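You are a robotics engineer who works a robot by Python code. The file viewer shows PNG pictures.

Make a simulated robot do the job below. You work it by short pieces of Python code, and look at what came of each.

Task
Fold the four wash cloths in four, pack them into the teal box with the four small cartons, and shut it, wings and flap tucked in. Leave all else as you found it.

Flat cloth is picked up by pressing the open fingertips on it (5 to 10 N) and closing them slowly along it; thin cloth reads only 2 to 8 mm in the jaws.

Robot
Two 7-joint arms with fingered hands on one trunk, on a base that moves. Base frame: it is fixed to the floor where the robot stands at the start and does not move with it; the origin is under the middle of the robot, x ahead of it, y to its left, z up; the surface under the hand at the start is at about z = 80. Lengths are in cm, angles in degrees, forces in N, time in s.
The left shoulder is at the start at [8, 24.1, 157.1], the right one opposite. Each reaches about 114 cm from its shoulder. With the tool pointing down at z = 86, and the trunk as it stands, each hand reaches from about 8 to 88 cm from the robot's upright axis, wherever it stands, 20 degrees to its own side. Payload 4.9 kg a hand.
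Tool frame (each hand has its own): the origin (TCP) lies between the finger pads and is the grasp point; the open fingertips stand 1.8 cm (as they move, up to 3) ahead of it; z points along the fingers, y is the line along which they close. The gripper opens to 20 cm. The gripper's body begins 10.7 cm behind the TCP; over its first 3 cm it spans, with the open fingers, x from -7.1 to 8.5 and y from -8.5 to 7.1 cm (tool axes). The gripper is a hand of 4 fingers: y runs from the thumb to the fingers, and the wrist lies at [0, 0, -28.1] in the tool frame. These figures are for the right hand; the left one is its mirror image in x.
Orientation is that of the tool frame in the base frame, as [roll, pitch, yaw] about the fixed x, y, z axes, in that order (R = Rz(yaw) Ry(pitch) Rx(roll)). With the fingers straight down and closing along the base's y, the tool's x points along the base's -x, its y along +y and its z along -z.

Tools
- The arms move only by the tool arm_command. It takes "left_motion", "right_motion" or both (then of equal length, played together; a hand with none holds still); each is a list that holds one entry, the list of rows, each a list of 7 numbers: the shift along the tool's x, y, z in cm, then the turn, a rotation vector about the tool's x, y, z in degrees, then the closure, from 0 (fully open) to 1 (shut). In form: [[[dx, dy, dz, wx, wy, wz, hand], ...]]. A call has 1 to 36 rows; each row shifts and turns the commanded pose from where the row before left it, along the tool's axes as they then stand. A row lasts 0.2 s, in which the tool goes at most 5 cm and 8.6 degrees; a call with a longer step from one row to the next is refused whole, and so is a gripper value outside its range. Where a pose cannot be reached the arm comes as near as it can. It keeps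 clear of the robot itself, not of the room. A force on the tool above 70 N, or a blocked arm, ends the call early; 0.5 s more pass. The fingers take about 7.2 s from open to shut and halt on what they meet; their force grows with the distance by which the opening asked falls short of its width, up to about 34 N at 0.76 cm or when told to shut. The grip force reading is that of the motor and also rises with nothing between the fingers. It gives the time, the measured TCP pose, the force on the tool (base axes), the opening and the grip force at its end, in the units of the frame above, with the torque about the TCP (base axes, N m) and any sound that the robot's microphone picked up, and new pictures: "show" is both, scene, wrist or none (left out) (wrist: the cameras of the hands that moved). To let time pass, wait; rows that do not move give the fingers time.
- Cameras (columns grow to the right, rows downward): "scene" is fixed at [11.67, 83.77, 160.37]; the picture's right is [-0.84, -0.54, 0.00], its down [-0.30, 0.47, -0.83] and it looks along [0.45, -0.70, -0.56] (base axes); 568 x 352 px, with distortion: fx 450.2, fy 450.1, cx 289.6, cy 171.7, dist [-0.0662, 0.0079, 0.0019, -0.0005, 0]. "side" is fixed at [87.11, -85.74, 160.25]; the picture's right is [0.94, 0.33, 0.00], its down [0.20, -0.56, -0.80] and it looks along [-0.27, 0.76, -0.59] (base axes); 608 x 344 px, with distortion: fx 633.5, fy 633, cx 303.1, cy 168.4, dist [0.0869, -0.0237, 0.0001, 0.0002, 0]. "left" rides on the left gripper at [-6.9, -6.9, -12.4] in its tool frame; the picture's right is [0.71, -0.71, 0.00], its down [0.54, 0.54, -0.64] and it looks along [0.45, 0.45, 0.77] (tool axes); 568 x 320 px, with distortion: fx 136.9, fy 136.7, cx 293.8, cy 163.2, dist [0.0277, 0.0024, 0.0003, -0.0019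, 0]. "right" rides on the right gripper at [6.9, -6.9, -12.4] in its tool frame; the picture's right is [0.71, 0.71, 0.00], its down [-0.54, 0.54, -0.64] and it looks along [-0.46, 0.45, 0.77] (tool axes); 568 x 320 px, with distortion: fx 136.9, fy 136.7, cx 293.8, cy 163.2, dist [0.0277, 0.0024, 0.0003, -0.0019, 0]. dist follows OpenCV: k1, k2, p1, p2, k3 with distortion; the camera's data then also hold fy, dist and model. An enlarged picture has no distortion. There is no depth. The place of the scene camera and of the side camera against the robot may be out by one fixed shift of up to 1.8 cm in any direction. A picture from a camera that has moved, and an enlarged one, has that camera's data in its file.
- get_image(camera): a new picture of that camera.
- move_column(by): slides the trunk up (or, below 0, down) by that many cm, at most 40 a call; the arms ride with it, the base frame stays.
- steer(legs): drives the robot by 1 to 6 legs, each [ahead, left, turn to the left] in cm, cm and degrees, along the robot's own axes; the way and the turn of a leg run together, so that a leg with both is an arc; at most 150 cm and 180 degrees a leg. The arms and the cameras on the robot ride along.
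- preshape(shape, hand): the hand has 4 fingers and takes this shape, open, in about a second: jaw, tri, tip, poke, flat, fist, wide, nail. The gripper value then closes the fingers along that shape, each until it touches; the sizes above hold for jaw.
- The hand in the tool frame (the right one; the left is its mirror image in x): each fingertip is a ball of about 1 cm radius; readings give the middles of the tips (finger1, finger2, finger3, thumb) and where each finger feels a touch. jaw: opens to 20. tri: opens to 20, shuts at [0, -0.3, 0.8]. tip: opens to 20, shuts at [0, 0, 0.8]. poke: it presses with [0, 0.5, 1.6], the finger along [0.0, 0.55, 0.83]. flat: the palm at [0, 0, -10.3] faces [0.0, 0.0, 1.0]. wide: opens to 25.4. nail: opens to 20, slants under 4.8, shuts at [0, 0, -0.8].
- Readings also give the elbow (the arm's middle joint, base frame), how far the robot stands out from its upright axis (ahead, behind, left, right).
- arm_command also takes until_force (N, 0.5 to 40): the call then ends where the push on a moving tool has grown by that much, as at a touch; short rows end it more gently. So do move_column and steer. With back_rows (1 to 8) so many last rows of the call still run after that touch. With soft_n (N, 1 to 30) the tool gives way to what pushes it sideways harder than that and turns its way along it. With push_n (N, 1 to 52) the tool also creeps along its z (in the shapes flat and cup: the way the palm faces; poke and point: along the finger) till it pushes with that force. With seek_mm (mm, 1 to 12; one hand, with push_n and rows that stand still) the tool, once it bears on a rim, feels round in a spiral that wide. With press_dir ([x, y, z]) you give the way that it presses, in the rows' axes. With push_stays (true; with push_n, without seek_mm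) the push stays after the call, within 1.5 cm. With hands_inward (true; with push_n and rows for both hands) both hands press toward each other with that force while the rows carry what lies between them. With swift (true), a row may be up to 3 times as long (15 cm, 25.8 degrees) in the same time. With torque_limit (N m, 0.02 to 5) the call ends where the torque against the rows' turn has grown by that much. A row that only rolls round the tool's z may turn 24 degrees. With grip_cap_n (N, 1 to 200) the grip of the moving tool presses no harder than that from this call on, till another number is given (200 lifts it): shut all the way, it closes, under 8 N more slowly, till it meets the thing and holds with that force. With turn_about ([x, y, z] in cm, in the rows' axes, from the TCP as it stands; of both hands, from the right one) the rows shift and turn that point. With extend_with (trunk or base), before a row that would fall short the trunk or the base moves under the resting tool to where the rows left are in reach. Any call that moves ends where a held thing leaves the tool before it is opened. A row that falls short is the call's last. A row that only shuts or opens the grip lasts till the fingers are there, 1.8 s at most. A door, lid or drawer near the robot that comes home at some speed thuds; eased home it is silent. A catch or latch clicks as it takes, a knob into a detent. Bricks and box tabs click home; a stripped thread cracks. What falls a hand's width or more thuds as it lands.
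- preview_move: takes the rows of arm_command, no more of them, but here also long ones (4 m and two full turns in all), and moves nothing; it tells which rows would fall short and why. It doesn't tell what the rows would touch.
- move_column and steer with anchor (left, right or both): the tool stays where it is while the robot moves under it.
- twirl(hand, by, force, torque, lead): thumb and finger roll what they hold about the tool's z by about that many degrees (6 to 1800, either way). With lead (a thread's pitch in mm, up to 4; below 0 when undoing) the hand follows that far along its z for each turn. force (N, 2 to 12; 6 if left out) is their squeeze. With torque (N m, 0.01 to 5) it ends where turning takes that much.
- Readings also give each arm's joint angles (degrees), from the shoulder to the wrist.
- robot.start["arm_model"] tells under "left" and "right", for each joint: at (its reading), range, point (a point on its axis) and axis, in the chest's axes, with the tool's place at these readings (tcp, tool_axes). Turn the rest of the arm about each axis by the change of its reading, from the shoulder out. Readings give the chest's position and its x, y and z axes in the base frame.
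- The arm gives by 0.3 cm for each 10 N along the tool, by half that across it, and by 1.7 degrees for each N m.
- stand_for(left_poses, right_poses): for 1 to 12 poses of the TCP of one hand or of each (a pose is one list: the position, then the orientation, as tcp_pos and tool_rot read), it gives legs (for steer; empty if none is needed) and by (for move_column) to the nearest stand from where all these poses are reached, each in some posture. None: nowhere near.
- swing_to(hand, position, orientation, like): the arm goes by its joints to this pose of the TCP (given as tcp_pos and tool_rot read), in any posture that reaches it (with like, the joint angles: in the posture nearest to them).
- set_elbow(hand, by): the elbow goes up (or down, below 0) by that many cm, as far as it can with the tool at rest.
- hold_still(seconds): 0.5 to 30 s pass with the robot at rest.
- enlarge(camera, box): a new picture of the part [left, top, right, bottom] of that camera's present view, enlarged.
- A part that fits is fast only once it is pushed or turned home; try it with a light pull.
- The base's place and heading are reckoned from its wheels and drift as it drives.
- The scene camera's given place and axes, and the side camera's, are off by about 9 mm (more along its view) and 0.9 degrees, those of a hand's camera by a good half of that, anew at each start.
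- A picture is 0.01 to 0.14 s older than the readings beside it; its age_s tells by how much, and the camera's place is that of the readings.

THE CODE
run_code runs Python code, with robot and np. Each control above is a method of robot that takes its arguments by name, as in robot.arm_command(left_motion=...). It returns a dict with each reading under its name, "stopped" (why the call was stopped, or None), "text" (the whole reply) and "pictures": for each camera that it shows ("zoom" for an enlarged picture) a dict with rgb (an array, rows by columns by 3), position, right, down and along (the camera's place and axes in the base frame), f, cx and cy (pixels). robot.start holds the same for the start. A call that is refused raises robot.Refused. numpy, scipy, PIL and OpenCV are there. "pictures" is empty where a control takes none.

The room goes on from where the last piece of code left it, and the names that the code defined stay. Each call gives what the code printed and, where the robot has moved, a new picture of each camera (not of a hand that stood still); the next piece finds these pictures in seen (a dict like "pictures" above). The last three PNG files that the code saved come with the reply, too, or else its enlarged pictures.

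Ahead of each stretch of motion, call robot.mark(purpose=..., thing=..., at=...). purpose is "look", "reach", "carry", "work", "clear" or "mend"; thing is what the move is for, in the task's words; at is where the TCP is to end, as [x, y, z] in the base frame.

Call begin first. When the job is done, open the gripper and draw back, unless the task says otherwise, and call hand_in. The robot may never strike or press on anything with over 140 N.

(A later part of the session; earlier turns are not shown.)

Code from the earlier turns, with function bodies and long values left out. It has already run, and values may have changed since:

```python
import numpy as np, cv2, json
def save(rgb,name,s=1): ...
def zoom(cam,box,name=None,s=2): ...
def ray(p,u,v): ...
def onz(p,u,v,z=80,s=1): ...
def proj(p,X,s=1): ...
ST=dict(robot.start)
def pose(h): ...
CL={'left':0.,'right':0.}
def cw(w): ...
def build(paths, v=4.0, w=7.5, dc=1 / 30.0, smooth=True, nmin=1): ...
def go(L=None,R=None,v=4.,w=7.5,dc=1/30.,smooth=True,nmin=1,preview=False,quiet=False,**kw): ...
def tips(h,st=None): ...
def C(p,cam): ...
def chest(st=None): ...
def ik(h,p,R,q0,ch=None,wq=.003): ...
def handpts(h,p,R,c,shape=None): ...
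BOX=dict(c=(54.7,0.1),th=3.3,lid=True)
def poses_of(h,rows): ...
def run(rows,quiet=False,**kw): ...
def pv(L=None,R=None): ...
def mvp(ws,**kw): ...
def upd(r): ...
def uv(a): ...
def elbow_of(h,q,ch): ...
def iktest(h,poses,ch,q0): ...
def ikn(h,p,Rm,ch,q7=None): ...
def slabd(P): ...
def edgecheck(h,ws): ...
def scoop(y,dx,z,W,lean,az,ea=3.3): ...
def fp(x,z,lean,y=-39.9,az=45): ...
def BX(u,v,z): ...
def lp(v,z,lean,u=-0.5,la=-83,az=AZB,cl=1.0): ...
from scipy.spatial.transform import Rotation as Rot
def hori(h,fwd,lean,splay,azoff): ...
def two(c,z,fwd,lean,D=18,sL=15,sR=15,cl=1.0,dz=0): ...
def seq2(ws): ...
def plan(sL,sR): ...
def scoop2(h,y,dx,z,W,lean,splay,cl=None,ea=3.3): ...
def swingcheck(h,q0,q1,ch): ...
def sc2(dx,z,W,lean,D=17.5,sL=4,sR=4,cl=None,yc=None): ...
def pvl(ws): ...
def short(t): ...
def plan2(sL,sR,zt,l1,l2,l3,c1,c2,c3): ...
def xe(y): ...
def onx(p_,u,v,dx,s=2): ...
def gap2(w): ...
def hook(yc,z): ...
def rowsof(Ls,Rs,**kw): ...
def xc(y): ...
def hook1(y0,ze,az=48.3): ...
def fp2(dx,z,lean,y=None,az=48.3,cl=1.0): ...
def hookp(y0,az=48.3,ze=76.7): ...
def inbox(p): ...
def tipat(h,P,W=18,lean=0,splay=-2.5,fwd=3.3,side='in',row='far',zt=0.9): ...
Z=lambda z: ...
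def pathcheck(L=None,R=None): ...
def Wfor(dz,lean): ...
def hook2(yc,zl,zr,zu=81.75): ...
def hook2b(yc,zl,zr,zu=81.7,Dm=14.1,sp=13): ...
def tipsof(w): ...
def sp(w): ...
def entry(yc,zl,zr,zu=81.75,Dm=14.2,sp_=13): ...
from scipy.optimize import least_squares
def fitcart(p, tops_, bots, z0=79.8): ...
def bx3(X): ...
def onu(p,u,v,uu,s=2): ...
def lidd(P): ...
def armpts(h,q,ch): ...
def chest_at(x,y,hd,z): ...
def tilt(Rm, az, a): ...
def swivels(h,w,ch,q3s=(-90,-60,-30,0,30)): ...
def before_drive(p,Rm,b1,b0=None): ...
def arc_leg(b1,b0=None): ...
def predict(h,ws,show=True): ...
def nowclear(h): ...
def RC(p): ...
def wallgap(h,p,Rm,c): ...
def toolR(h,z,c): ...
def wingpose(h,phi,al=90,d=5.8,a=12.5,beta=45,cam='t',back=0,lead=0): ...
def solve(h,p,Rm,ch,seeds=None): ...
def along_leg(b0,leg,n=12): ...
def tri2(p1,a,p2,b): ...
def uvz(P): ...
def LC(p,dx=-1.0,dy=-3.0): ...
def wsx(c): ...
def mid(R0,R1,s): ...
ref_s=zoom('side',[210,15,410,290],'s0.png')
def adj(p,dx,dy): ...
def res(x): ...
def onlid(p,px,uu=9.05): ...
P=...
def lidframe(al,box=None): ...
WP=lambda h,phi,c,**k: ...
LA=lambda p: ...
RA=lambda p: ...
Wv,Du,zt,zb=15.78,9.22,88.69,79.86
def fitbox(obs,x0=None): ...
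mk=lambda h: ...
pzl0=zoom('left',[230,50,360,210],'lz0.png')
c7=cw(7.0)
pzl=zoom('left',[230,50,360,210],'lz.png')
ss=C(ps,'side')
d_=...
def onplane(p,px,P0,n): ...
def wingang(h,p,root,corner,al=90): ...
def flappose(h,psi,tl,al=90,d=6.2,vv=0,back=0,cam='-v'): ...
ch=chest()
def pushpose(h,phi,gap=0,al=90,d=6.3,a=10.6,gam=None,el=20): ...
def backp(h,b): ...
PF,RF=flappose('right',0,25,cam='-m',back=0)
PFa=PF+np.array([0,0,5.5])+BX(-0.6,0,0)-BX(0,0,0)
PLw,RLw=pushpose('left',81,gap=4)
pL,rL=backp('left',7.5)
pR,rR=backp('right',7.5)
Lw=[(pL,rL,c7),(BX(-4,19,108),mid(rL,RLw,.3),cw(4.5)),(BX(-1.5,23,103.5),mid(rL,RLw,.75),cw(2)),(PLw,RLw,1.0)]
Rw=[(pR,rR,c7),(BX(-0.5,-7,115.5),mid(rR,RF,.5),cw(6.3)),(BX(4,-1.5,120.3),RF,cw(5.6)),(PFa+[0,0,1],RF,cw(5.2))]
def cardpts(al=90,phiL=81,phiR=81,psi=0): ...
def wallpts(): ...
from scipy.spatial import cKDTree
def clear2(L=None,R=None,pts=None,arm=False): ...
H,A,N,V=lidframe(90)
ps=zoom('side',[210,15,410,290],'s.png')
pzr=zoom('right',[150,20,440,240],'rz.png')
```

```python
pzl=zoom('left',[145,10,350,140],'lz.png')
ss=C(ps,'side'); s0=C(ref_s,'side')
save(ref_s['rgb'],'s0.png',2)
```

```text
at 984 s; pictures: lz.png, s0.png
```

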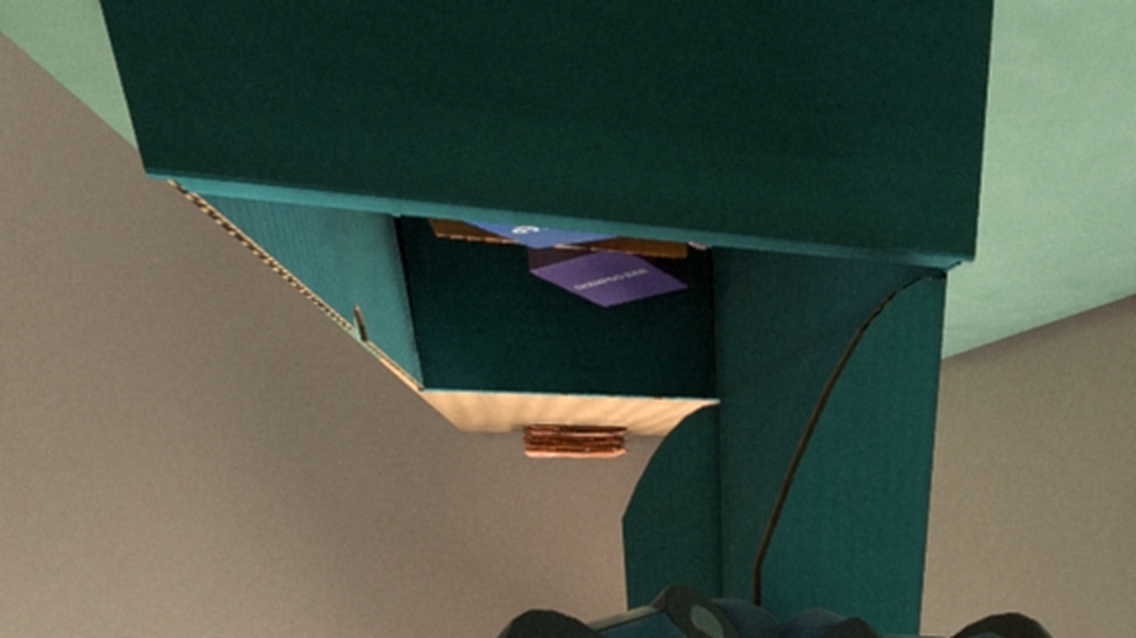

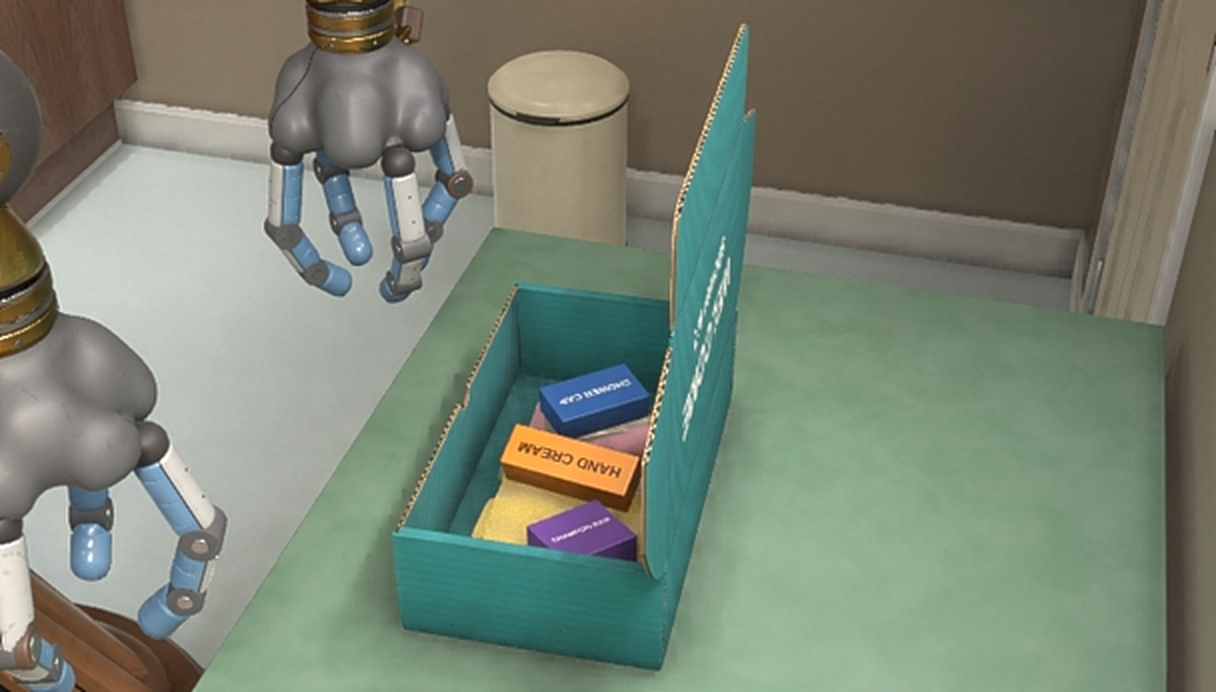

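```python
def BP(x,u,v,z): return np.array([*(np.array(x[:2])+u*uv(x[2])+v*uv(x[2]+90)),z])
x0=[53.35,4.12,7.9]
refobs=[((Du,-Wv,zb),(661,670)),((-Du,-Wv,zb),(402,628)),((-Du,-Wv,zt),(394,532)),((-Du,Wv,zt),(517,284)),((9.0,-14.2,106.7),(671,336)),((9.0,22.4,103.2),(755,109))]
def camadj(p,y):
    q=dict(p); Rr=Rot.from_rotvec(np.radians(y[3:6])); q['position']=np.array(p['position'])+y[:3]
    for k in('right','down','along'): q[k]=Rr.apply(p[k])
    return q
def rs(y): return np.r_[np.concatenate([proj(camadj(s0,y),BP(x0,*a),2)[0]-b for a,b in refobs])/1.5,y[:3]/1.5,y[3:]/0.8]
sy=least_squares(rs,np.zeros(6)); print(np.round(sy.x,2),np.round(sy.fun[:12],1))
SA=lambda p:camadj(C(p,'side'),sy.x)
sa=SA(ps)
xs=fitbox([(sa,(Du,-Wv,zb),(635,660)),(sa,(-Du,-Wv,zb),(382,613)),(sa,(-Du,-Wv,zt),(371,519)),(sa,(-Du,Wv,zt),(513,275))])
r_=RA(pzr); l=LA(pzl)
xr=fitbox([(r_,(8.85,-13.65,106.7),(296,191)),(r_,(8.85,13.65,106.7),(806,211)),(r_,(8.85,-14.3,88.7),(356,30)),(r_,(8.85,14.3,88.7),(751,52))])
xl=fitbox([(l,(-Du,Wv,zt),(146,174)),(l,(Du,Wv,zt),(975,261)),(l,(-Du,-Wv,zt),(420,390)),(l,(8.85,-Wv,zt),(719,402))])
BOX['c']=tuple(xs[:2]); BOX['th']=float(xs[2])
print(wingang('left',r_,(811,200),(955,42)),wingang('right',r_,(293,183),(133,5)),wingang('right',sa,(636,338),(515,404)))
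print('flap top',uvz(onz(r_,555,313,114.7,2)))
```

```text
[ 1.5   2.08  1.32 -0.74  0.34  1.36] [-0.5 -0.2  0.8 -0.5 -0.3  1.3 -1.2 -0.5  0.6 -1.   0.5  0.9]
box [52.02  4.68  5.47] res [-1.  1.  1. -1.  1. -0. -1.  0.]
box [52.12  4.3   5.35] res [ 10.  -1. -10.  -2.   5.  -6.  -6.  -6.]
box [52.16  4.42  5.66] res [ 2. -4. -3. -2.  2. -0. -1. -1.]
([9.0, 14.4, 105.8], np.float64(59.0)) ([9.0, -15.0, 106.0], np.float64(55.0)) ([9.0, -15.8, 107.0], np.float64(51.0))
flap top [8.8, -0.5, 114.7]
at 984 s; pictures: none, as the robot has not moved
```

```python
BOX['c']=(52.08,4.4); BOX['th']=5.5
tlf=lambda psi: float(np.interp(psi,[0,90,140],[24,90,108]))
FP=lambda psi,c,**k:(*flappose('right',psi,tlf(psi),cam='-v',d=6.1,**k),c)
P0f,R0f,_=FP(0,0)
Rw=[(P0f+[0,0,6.0],R0f,cw(5.2)),(P0f+[0,0,3],R0f,cw(5.0)),(P0f,R0f,cw(4.0))]
o=clear2(None,Rw,np.r_[cardpts(phiL=57,phiR=57),wallpts()])
arc=[FP(p_,1.0) for p_ in range(10,141,10)]
print(pv(R=Rw+arc))
tr=cKDTree(np.r_[wallpts(),cardpts(phiL=57,phiR=57,psi=0)[:26*41],cardpts(phiL=57,phiR=57,psi=0)[26*41+12*41:]])
print([round(float((tr.query((P:=handpts('right',*w[:2],cw(1.5)))[:,:3])[0]-P[:,3]).min()),1) for w in arc]); print(uvz(arc[-1][0]))
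print([gap2([(*pose('left'),1.0),w]) for w in arc[::3]])
```

```text
right [3.9 3.8 3.7 3.7 3.6 3.6 3.5 3.5 3.6 3.6 3.6 3.6 3.5 3.4 3.3 3.2 3.2 3.2 3.1 3.1 3.1 3.  1.9 1.3 1.1 0.9]
True
[5.1, 5.1, 5.1, 5.1, 5.1, 5.1, 5.1, 5.1, 5.1, 4.9, 4.5, 4.0, 3.3, 2.5]
[4.3, -0.0, 101.8]
[16.5, 14.4, 13.0, 12.5, 12.8]
at 984 s; pictures: scene, side
```

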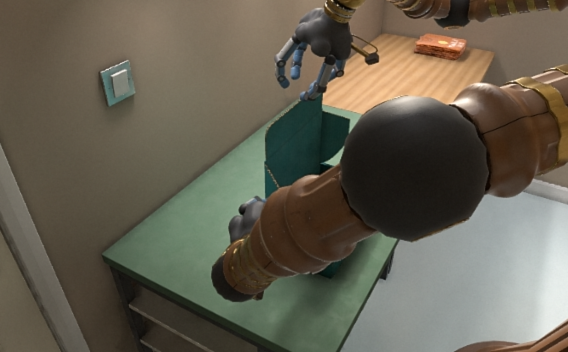

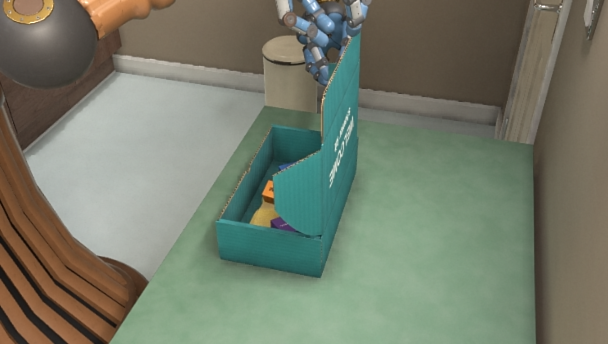

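```python
Rw=[(P0f+[0,0,4.6],R0f,cw(5.2)),(P0f,R0f,cw(4.0))]
o=clear2(None,Rw,np.r_[cardpts(phiL=57,phiR=57),wallpts()])
r=go(R=Rw,v=1.6,w=8.3,show='wrist')
pzr=zoom('right',[200,40,390,220],'rz.png')
```

```text
right [3.9 3.7 3.6 3.5 3.3 3.2 3.2 3.1 3.  3.  2.9 2.9 2.7 2.6 2.5 2.4 2.3 2.2 2.1 2.1 2.  2.  1.8 1.2 1.  0.9]
t 987.6 stopped: None
  right [60.77, 5.18, 113.47] [-162.4, 16.5, -126.6] F [-1.5, -0.7, 1.6] w 4.11 g 0.0 q [24.1, 79.3, -90.2, 100.5, 55.7, -86.9, -56.5]
  > right joints allow a turn about the tool's z of: [330.0, -130.0]
at 988 s; pictures: scene, right, side, rz.png
```

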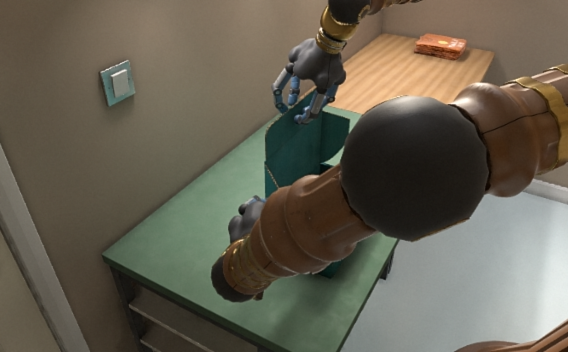

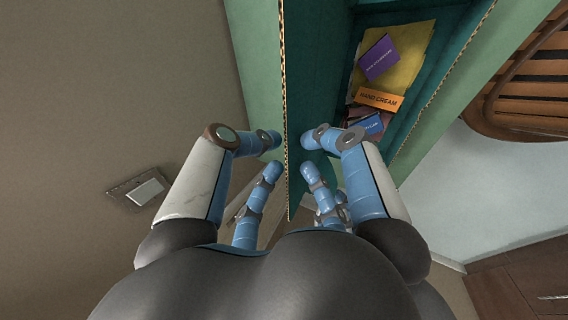

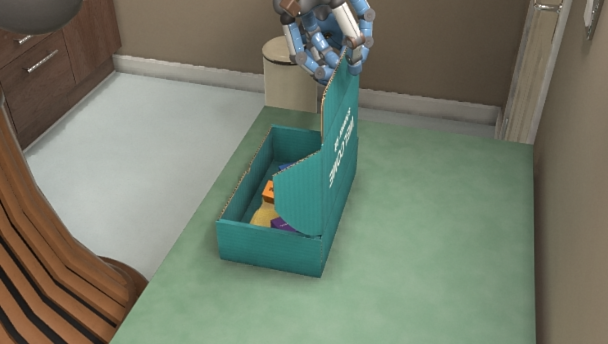

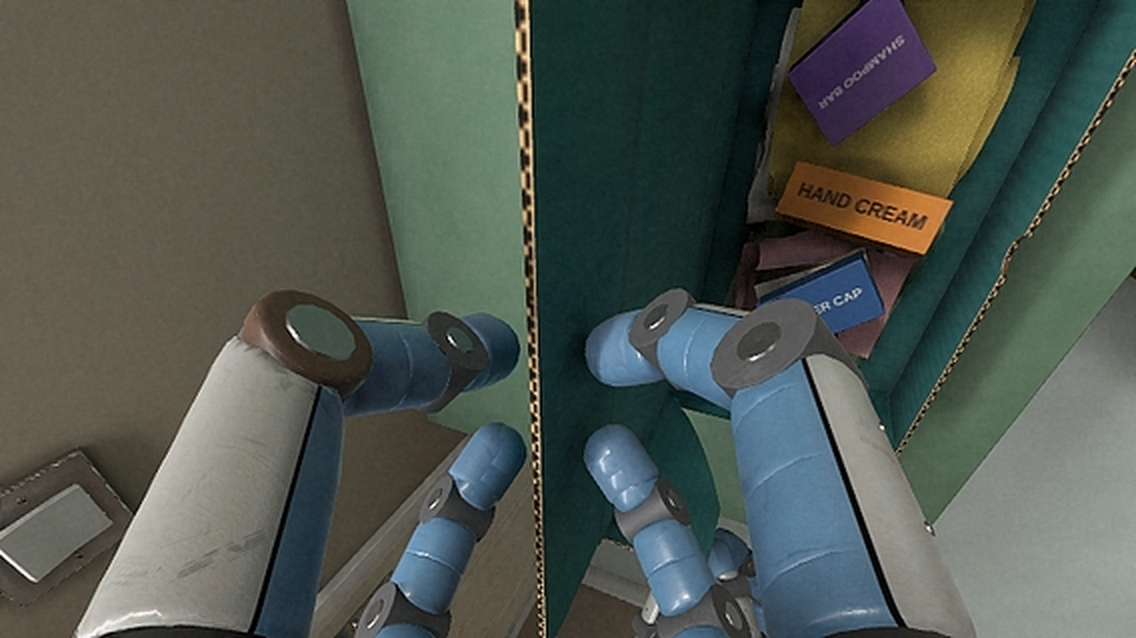

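```python
robot.mark(purpose='work',thing='flap of the teal box',at=list(map(float,FP(140,1)[0])))
r=run({'right':[[0,0,0,0,0,0,1.0]]},grip_cap_n=28); CL['right']=1.0
r=go(R=[FP(p_,1.0) for p_ in range(5,61,5)],v=0.6,w=4.5,show='wrist')
ps=zoom('side',[210,15,410,290],'s.png'); pc=zoom('scene',[220,70,400,280],'c.png')
```

```text
t 990.4 stopped: None
  right [60.68, 5.2, 113.53] [-162.8, 16.1, -126.7] F [-1.3, -0.5, 0.5] w 0.41 g 28.1 q [24.0, 79.4, -90.0, 100.3, 56.3, -87.2, -56.8]
  > right_touch: [[0.8, 0.12, 1.14], [-0.01, 0.88, 1.18], [-0.59, 0.19, 0.63], [0.11, -0.54, 0.74]]
  > right joints allow a turn about the tool's z of: [330.0, -130.0]
t 994.4 stopped: None
  right [55.08, 4.68, 110.04] [-120.0, 40.8, -105.4] F [-4.4, -1.6, 3.9] w 0.44 g 27.5 q [23.6, 73.5, -116.6, 118.5, -2.8, -97.9, -26.3]
  > right_touch: [[0.76, -0.02, 1.18], [-0.09, 0.94, 1.16], [-0.62, 0.14, 0.55], [0.19, -0.52, 0.75]]
  > right joints allow a turn about the tool's z of: [260.0, -190.0]
at 995 s; pictures: scene, right, left, side, s.png, c.png
```

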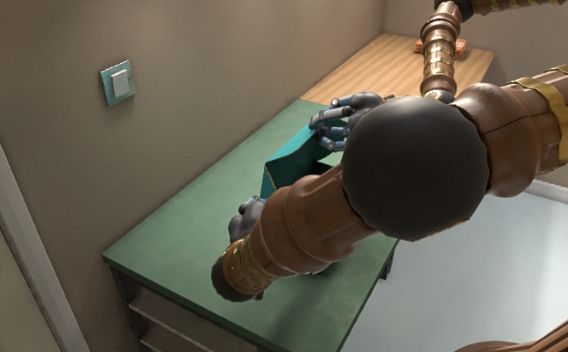

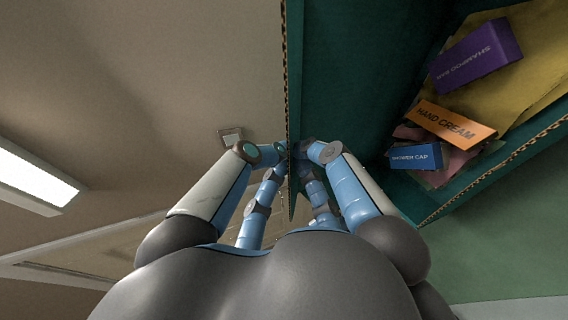

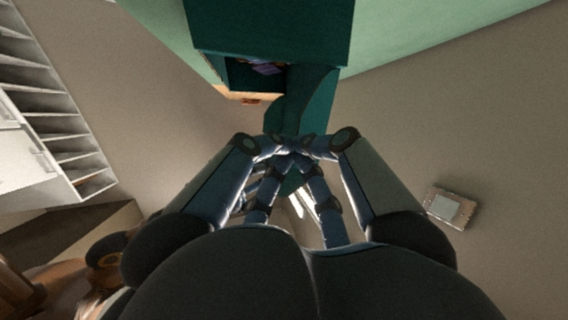

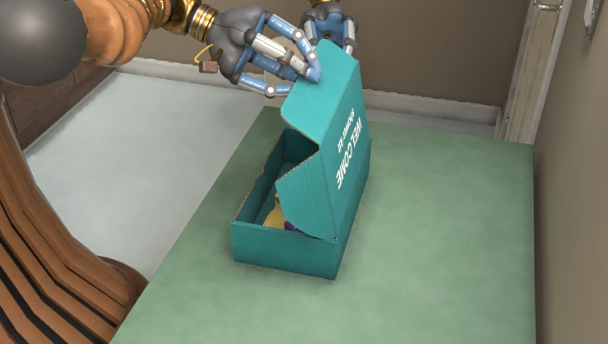

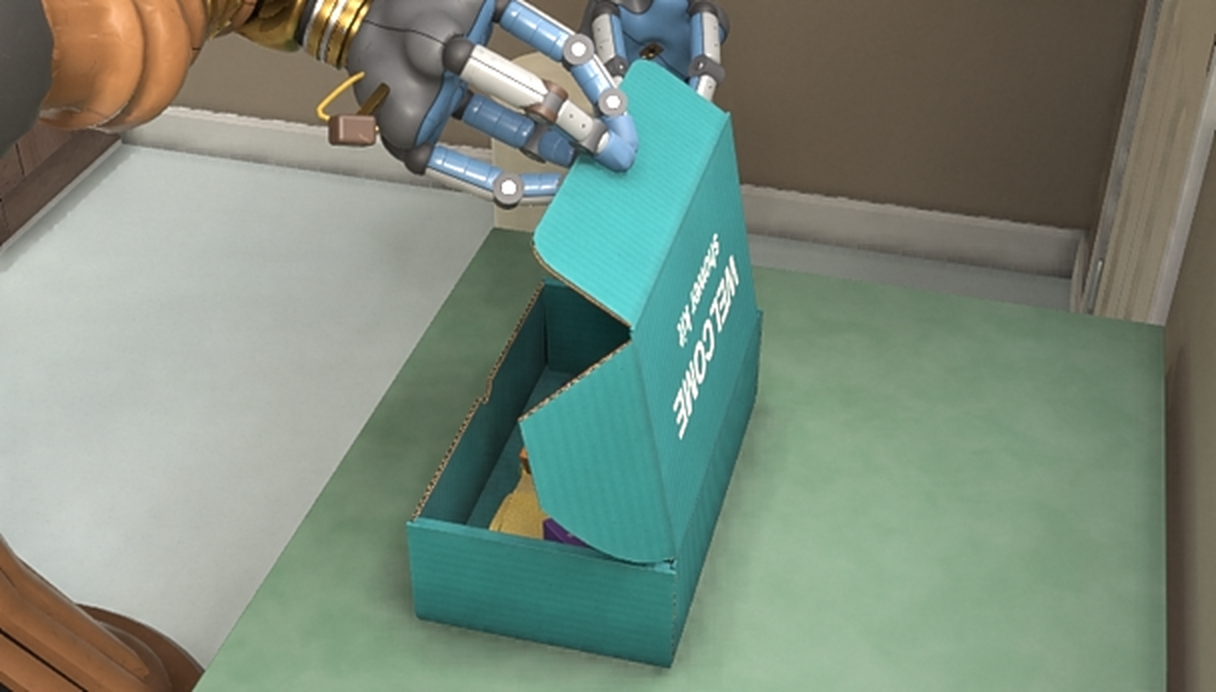

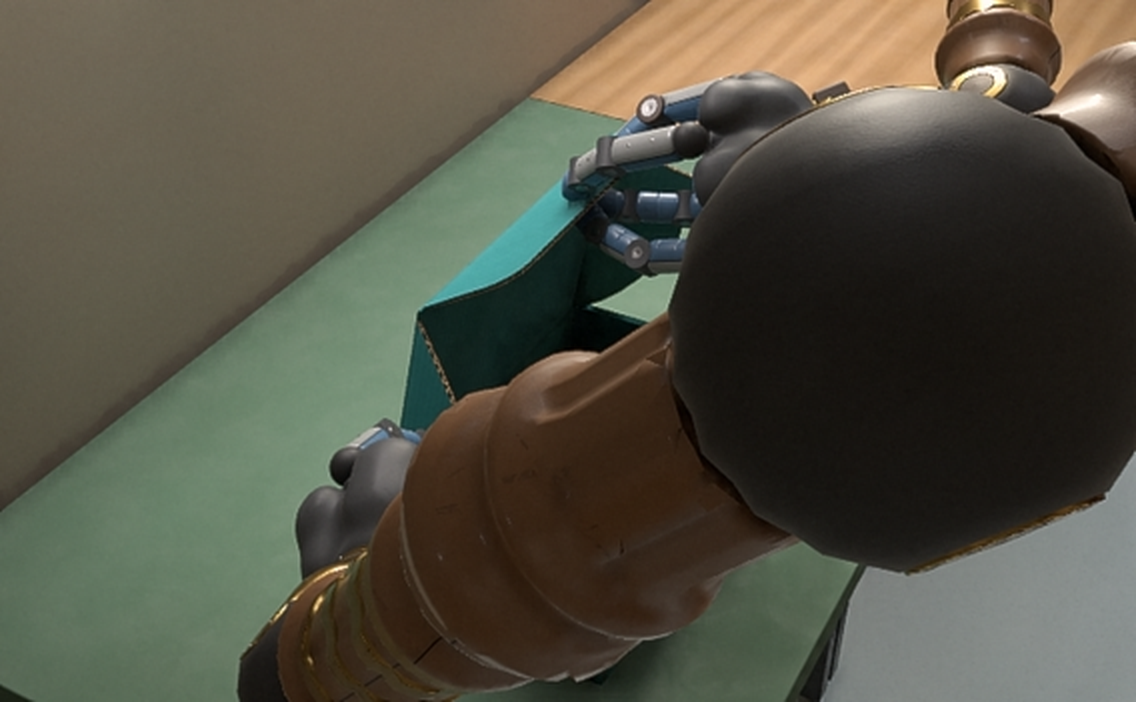

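```python
def lidfit(obs,box=None):
    # obs: (picture, kind, px)
    def pt(kind,x):
        H,A,N,V=lidframe(x[0]); f=np.radians(x[1])
        if kind[0]=='crease': return H+17.9*A+kind[1]*V
        if kind[0]=='flap': return H+17.9*A+kind[2]*(np.cos(f)*A+np.sin(f)*N)+kind[1]*V
        s=kind[1]; g=np.radians(x[2] if s>0 else x[3]); return H+s*14.15*V+kind[2]*A+8.25*(np.cos(g)*s*V+np.sin(g)*N)
    f=lambda x:np.r_[np.concatenate([proj(p,pt(k,x),2)[0]-px for p,k,px in obs]),(x-[80,60,60,60])*.005]
    s=least_squares(f,[80,60,60,60]); print('lid,flap,wingL,wingR',np.round(s.x,1),np.round(s.fun[:-4])); return s.x
sa=SA(ps)
xs=fitbox([(sa,(Du,-Wv,zb),(670,665)),(sa,(-Du,-Wv,zb),(416,619)),(sa,(-Du,-Wv,zt),(407,523)),(sa,(-Du,Wv,zt),(545,281))])
BOX['c']=tuple(xs[:2]); BOX['th']=float(xs[2])
x=lidfit([(sa,('crease',-14.2),(631,331)),(sa,('crease',14.2),(728,113)),(sa,('flap',-13.0,7.4),(534,243)),(sa,('flap',13.0,7.4),(643,61)),(sa,('wing',-1,14.4),(519,420))])
H,A,N,V=lidframe(x[0]); T=tips('right').mean(0)-H; print('pinch a,n,v',T@A,T@N,T@V,'d',np.hypot(T@A-17.9,T@N),'psi',np.degrees(np.arctan2(T@N,T@A-17.9)))
print(r['right_wrist_torque'],ST.get('left_touch'))
```

```text
box [54.6   5.03  5.12] res [-0.  3.  1. -2.  1.  1. -1. -2.]
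lid,flap,wingL,wingR [79.6 45.6 60.  53.2] [ 0. -2. -0.  4.  3.  2.  1.  1. -4.  2.]
pinch a,n,v 21.95345244289967 4.027364740042789 -0.3379529516836929 d 5.714030403855867 psi 44.8150298361758
[0.03, 0.79, 0.38] None
at 995 s; pictures: none, as the robot has not moved
```

```python
tlf=lambda psi: float(np.interp(psi,[45,90,138],[57.6,84,105])); alf=lambda psi: float(np.interp(psi,[45,90,138],[79.6,82,85]))
FP=lambda psi,c,**k:(*flappose('right',psi,tlf(psi),al=alf(psi),cam='-v',d=5.8,vv=-0.3,**k),c)
a1=[FP(p_,1.0) for p_ in range(50,91,5)]; a2=[FP(p_,1.0) for p_ in (96,102,108,114,120,126,132,137)]
def nof(al): 
    P=cardpts(al=al,phiL=57,phiR=54); return np.r_[P[:26*41],P[26*41+12*41:]]
print([round(float((cKDTree(np.r_[wallpts(),nof(alf(p_))]).query((P:=handpts('right',*FP(p_,1)[:2],cw(1.5)))[:,:3])[0]-P[:,3]).min()),1) for p_ in (50,70,90,110,125,137)],pv(R=a1+a2))
r=go(R=a1,v=0.7,w=4.5)
ps=zoom('side',[210,15,410,290],'s0.png')
r=go(R=a2,v=0.7,w=4.5,grip_cap_n=13,show='wrist')
ps=zoom('side',[210,15,410,290],'s.png')
```

```text
[4.9, 4.9, 4.9, 4.3, 3.5, 2.6] True
t 999.4 stopped: None
  right [54.69, 4.71, 105.93] [-84.9, 45.1, -81.5] F [-6.9, -4.5, 8.6] w 0.51 g 28.3 q [19.4, 62.7, -127.7, 102.7, -36.0, -104.9, -19.3]
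  > right_touch: [[0.63, -0.15, 0.73], [-0.18, 0.73, 0.61], [-0.59, 0.19, 0.84], [0.15, -0.54, 0.82]]
  > right joints allow a turn about the tool's z of: [220.0, -180.0]
t 1002.1 stopped: None
  right [57.67, 5.07, 102.23] [-61.8, 41.2, -65.2] F [-7.8, -3.2, 21.5] w 0.37 g 12.2 q [19.6, 48.8, -122.0, 79.2, -61.7, -97.8, -14.7]
  > right_touch: [[0.96, 0.03, 0.52], [0.06, 0.83, 0.61], [-0.77, -0.11, 1.3], [0.37, -1.17, 1.67]]
  > right joints allow a turn about the tool's z of: [190.0, -180.0]
at 1002 s; pictures: scene, right, side, s0.png, s.png
```

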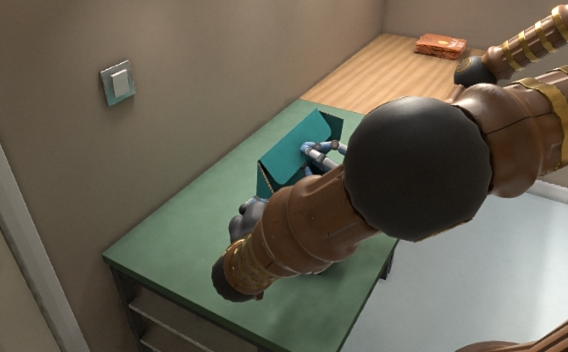

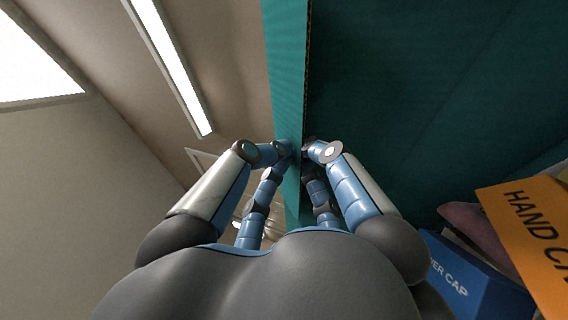

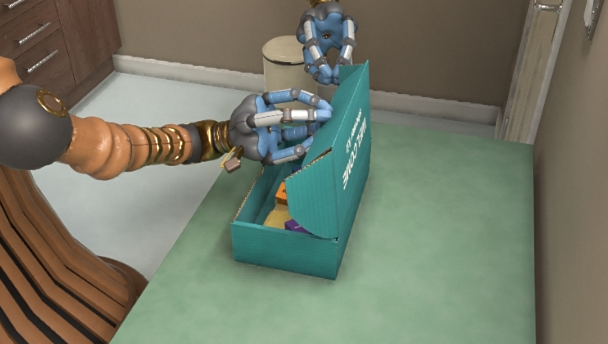

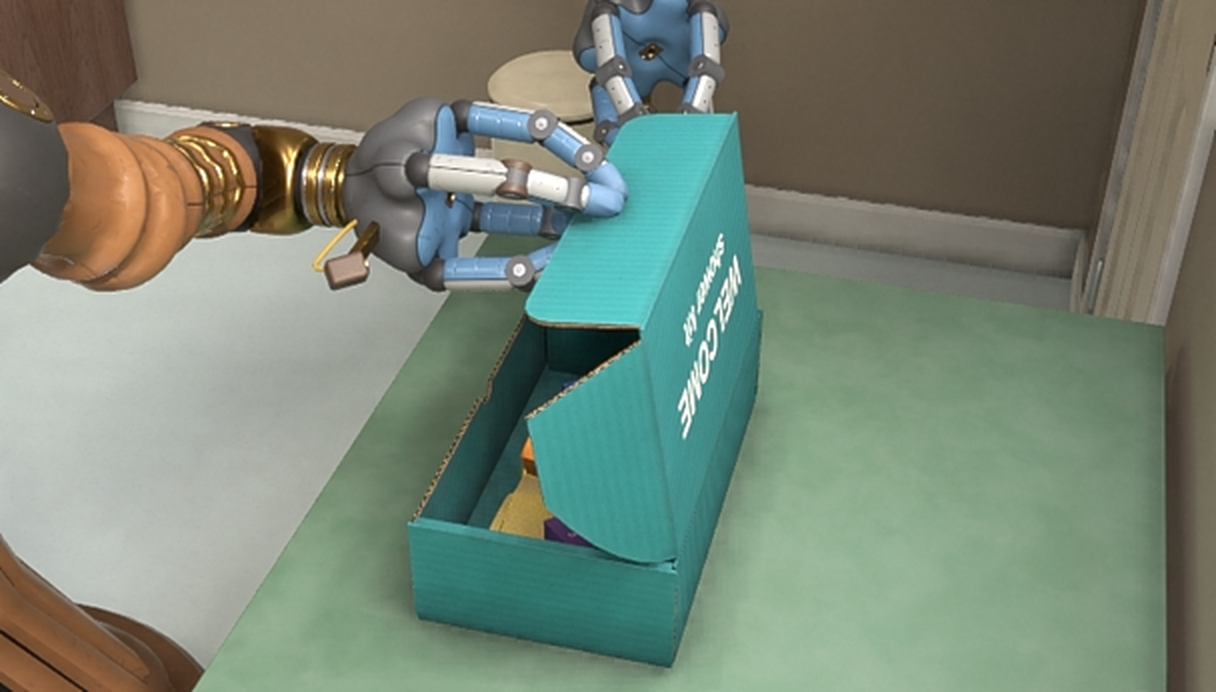

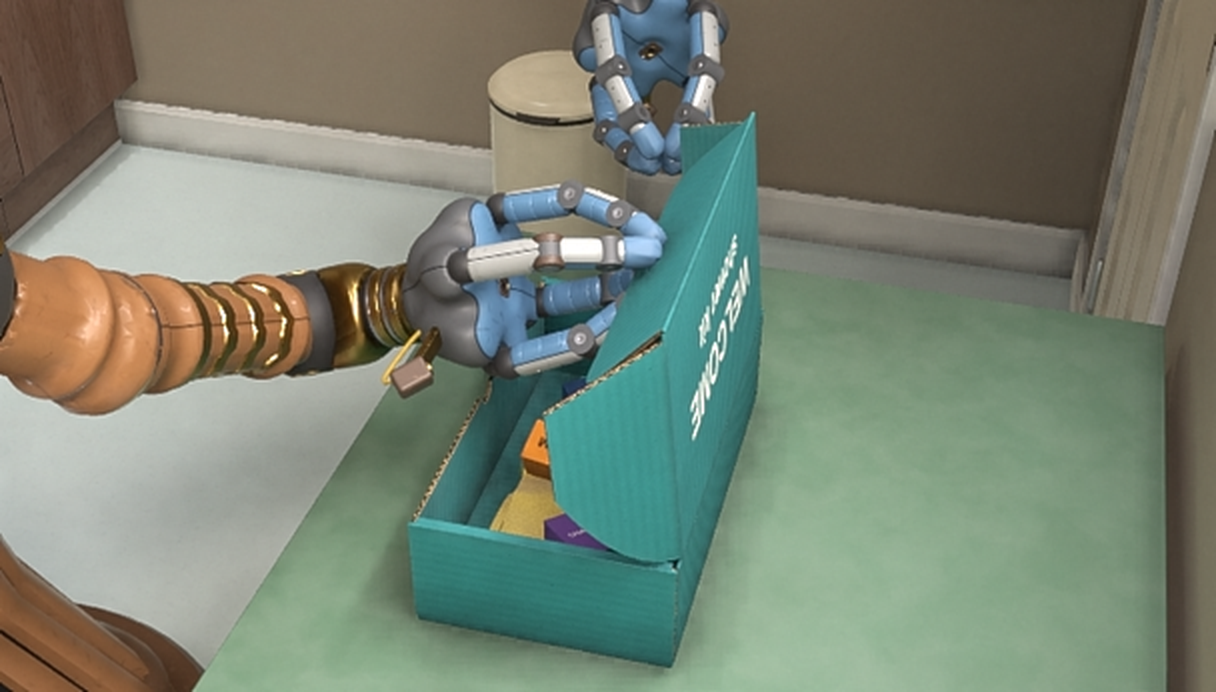

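```python
robot.mark(purpose='clear',thing='flap of the teal box',at=list(map(float,BX(-8,-8,105))))
ws=[FP(125,cw(1.0)),FP(110,cw(2.2)),FP(97,cw(3.2)),FP(88,cw(3.8)),FP(86,cw(4.2),back=3),FP(86,cw(4.2),back=7)]
print(pv(R=ws))
r=go(R=ws,v=[1,1.2,1.2,1.2,1.5,2.5],w=6,show='wrist')
ps=zoom('side',[210,15,410,290],'s.png'); pzl=zoom('left',[145,10,370,160],'lz.png')
```

```text
True
t 1005.3 stopped: None
  right [47.64, 4.03, 105.72] [-93.2, 45.1, -86.9] F [-4.6, -2.9, 1.6] w 4.28 g 0.1 q [33.0, 47.6, -124.1, 112.6, -48.8, -98.7, -37.3]
  > right joints allow a turn about the tool's z of: [230.0, -160.0]
at 1006 s; pictures: scene, right, side, s.png, lz.png
```

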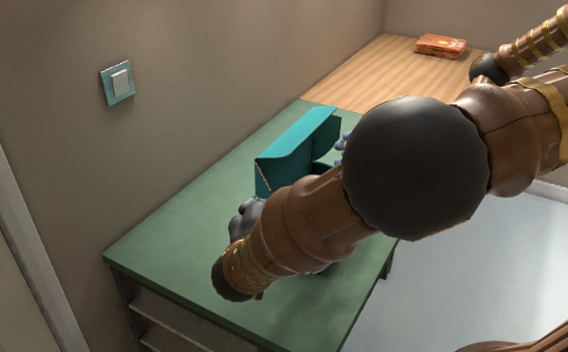

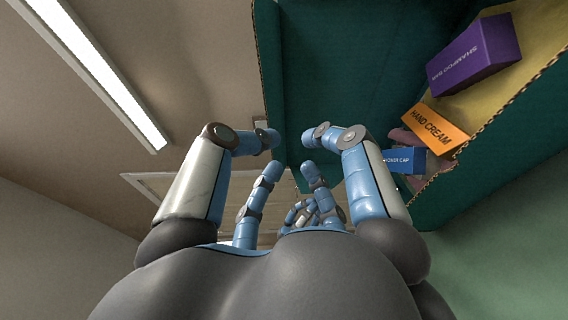

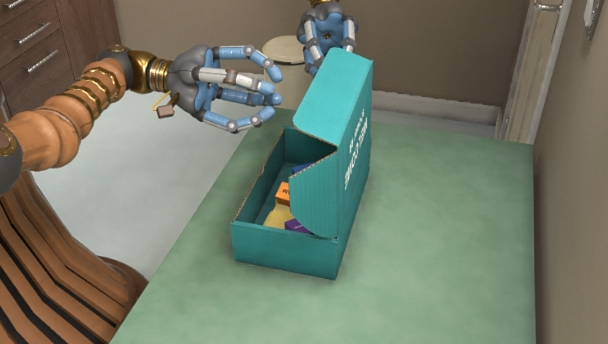

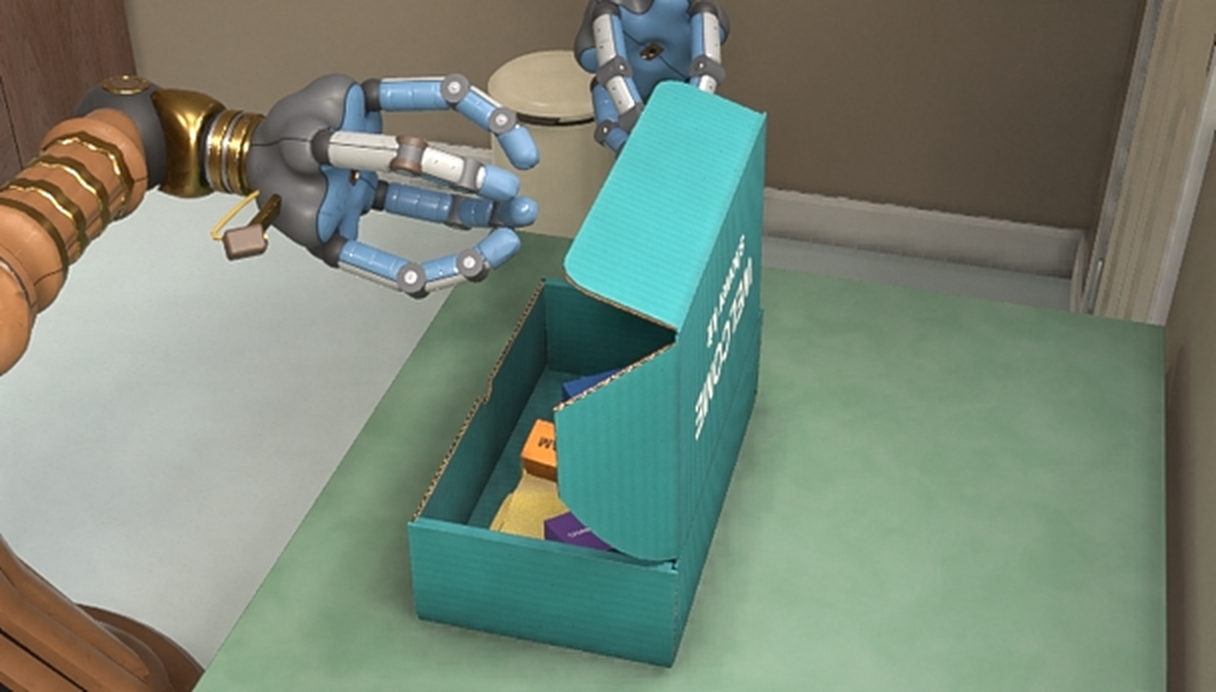

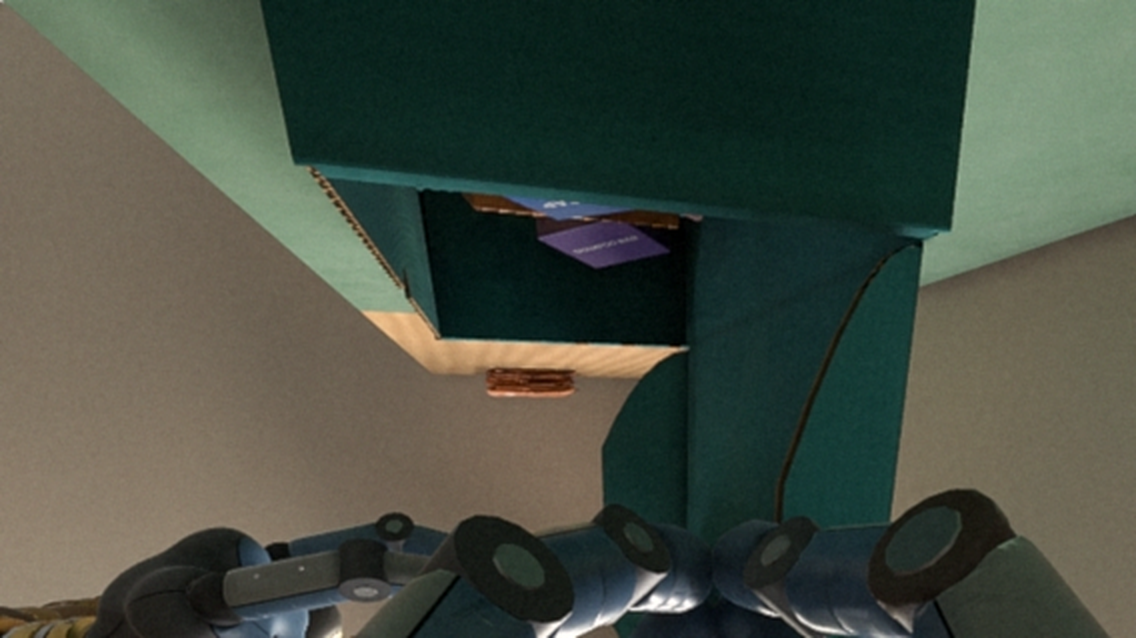

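```python
sa=SA(ps); l=LA(pzl)
xl=fitbox([(l,(-Du,Wv,zt),(294,161)),(l,(Du,Wv,zt),(951,229)),(l,(-Du,-Wv,zt),(438,338)),(l,(8.85,-Wv,zt),(688,349))])
print(xs)
BOX['c']=((xs[0]+xl[0])/2,(xs[1]+xl[1])/2); BOX['th']=float((xs[2]+xl[2])/2); print(BOX)
x=lidfit([(sa,('crease',-14.2),(677,331)),(sa,('crease',14.2),(766,113)),(sa,('flap',-13.0,7.4),(565,268)),(sa,('flap',13.0,7.4),(667,82)),(sa,('wing',-1,14.4),(555,408)),(l,('wing',1,8.0),(780,490)),(l,('wing',-1,8.0),(602,447))])
for h in('left','right'): print(h,uvz(pose(h)[0]),ST[h+'_joint angles'],ST[h+'_elbow'])
```

```text
box [54.81  4.93  5.6 ] res [ 0. -2. -1.  2.  2.  1. -0. -1.]
[54.6   5.03  5.12]
{'c': (np.float64(54.70509497035061), np.float64(4.981476255266161)), 'th': 5.358361660224565, 'lid': True}
lid,flap,wingL,wingR [87.9 67.9 53.4 53.4] [-1.  1. -3.  5.  3.  1.  0.  0. -6.  5. -1.  8. -2.  6.]
left [-0.4, 21.0, 99.6] [50.3, 87.6, -142.5, 82.2, 32.3, 46.9, -9.6] [16.3, 55.8, 142.0]
right [-7.1, -0.3, 105.7] [33.0, 47.6, -124.1, 112.6, -48.8, -98.7, -37.3] [26.9, -38.7, 115.3]
at 1006 s; pictures: none, as the robot has not moved
```

```python
def pushpose(h,phi,gap=0,al=88,d=4.9,a=13.0,gam=None,el=27):
    H,A,N,V=lidframe(al); _,Z,F,_=lidframe(90); s=1 if h=='left' else -1; f=np.radians(phi)
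    e=np.cos(f)*s*V+np.sin(f)*N; m=np.sin(f)*s*V-np.cos(f)*N
    g=np.radians(np.interp(phi,[53,99],[-6,10]) if gam is None else gam); E=np.radians(el)
    z=-(np.cos(E)*(np.cos(g)*s*V+np.sin(g)*F)+np.sin(E)*Z)
    Rm=toolR(h,z,-Z); T=Rm.apply([[1.41,0,0],[0,1.41,0],[-1.41,0,0],[0,-1.41,0]])
    P=H+s*14.15*V+a*A+d*e+(1.15+gap-(T@m).min())*m
    return P-0.8*z,Rm
PP=lambda h,phi,**k:(*pushpose(h,phi,**k),1.0)
pts=np.r_[cardpts(al=88,phiL=53,phiR=53,psi=68),wallpts()]
pL,rL=pose('left'); pR,rR=pose('right'); tL=PP('left',53,gap=1.6); tR=PP('right',53,gap=1.6); print(uvz(tL[0]),uvz(tR[0]))
Lw=[(pL+0.25*(BX(2,23,101)-pL),mid(rL,tL[1],.15),1.0),(BX(2,23,101),mid(rL,tL[1],.5),1.0),(BX(5,22.5,102),mid(rL,tL[1],.85),1.0),tL]
Rw=[(BX(-8,-11,105),mid(rR,tR[1],.3),cw(2.5)),(BX(-2,-23,103.5),mid(rR,tR[1],.7),cw(0.5)),(BX(5,-23,102.3),mid(rR,tR[1],.92),1.0),tR]
o=clear2(Lw,Rw,pts)
sw=lambda h:[PP(h,p_) for p_ in (53,62,71,80,89,99)]
dn=lambda h:[PP(h,99,al=a_) for a_ in range(80,29,-7)]
print(pv(L=Lw+sw('left')+dn('left'),R=Rw+sw('right')+dn('right')))
for a_ in (88,60,45,31):
    P=handpts('right',*PP('right',99,al=a_)); print(a_,uvz(PP('right',99,al=a_)[0]),'walls',round(float((cKDTree(wallpts()).query(P[:,:3])[0]-P[:,3]).min()),1),'table',round(float((P[:,2]-P[:,3]).min()-79.9),1))
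```

```text
[6.9, 20.7, 102.1] [6.9, -20.7, 102.1]
left [0.9 0.9 0.9 0.9 0.9 0.9 0.9 0.9 0.9 1.  1.  1.1 1.2 1.3 1.5 1.6 1.7 1.8 1.9 1.7 1.7 1.7 1.7 1.8 1.8 1.6 1.5]
right [6.5 6.5 6.5 6.6 6.7 6.7 6.7 6.7 6.4 6.1 5.7 5.1 4.3 3.6 3.3 3.2 3.1 3.1 3.2 2.4 1.9 1.9 1.8 1.9 2.1 1.7 1.5]
gap 16.3
True
88 [3.3, -15.7, 102.0] walls 10.2 table 17.0
60 [-2.0, -15.8, 97.9] walls 6.2 table 12.9
45 [-3.9, -15.8, 94.7] walls 3.2 table 9.7
31 [-4.9, -15.9, 91.5] walls 0.2 table 6.5
at 1008 s; pictures: scene, side
```

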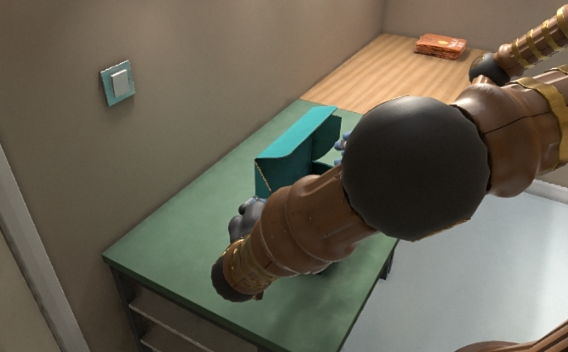

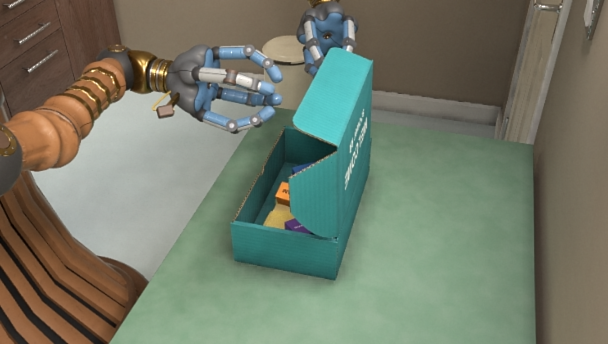

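```python
Lw=[(BX(0,22.6,100.2),mid(rL,tL[1],.15),1.0),(BX(2.5,23.6,101),mid(rL,tL[1],.5),1.0),(BX(5.3,23,102),mid(rL,tL[1],.85),1.0),tL]
Rw=[(BX(-8,-11,105),mid(rR,tR[1],.3),cw(2.5)),(BX(-2,-23.5,103.5),mid(rR,tR[1],.7),cw(0.5)),(BX(5.3,-23.3,102.3),mid(rR,tR[1],.92),1.0),tR]
robot.mark(purpose='reach',thing='wings of the teal box',at=list(map(float,tR[0])))
r=go(L=Lw,R=Rw,v=[3.5,3.5,3,1.5],w=8)
ps=zoom('side',[210,15,410,290],'s0.png')
robot.mark(purpose='work',thing='wings of the teal box',at=list(map(float,PP('right',99)[0])))
r=go(L=sw('left'),R=sw('right'),v=0.8,show='wrist')
ps=zoom('side',[210,15,410,290],'s.png'); print(uvz(pose('left')[0]),uvz(pose('right')[0]))
```

```text
t 1012.9 stopped: None
  left [59.67, 26.26, 102.09] [125.5, -39.3, -25.0] F [1.0, 1.7, 1.1] w 1.05 g 3.1 q [37.3, 78.6, -123.6, 46.6, -7.5, 76.2, 15.3]
  right [63.6, -15.02, 102.09] [125.9, 39.1, -144.2] F [1.5, -1.0, -1.7] w 0.0 g 3.1 q [42.0, 82.2, -126.7, 60.6, -3.6, 63.8, 16.0]
  > left joints allow a turn about the tool's z of: [200.0, -160.0]
  > right joints allow a turn about the tool's z of: [170.0, -210.0]
t 1015.5 stopped: None
  left [56.49, 20.89, 101.98] [125.8, -38.9, -9.0] F [1.6, 4.7, 1.8] w 1.09 g 2.9 q [50.4, 82.2, -124.1, 79.1, -6.1, 43.5, 21.6]
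  right [59.47, -10.39, 102.02] [125.9, 39.1, -160.0] F [0.6, -2.2, -1.1] w 0.82 g 3.0 q [51.6, 83.6, -126.0, 86.6, -1.1, 34.0, 19.3]
  > right_touch: [-, -, [-0.73, 0.17, 1.14], -]
  > left joints allow a turn about the tool's z of: [230.0, -170.0]
  > right joints allow a turn about the tool's z of: [180.0, -230.0]
[3.3, 15.7, 102.0] [3.3, -15.7, 102.0]
at 1016 s; pictures: scene, right, left, side, s0.png, s.png
```

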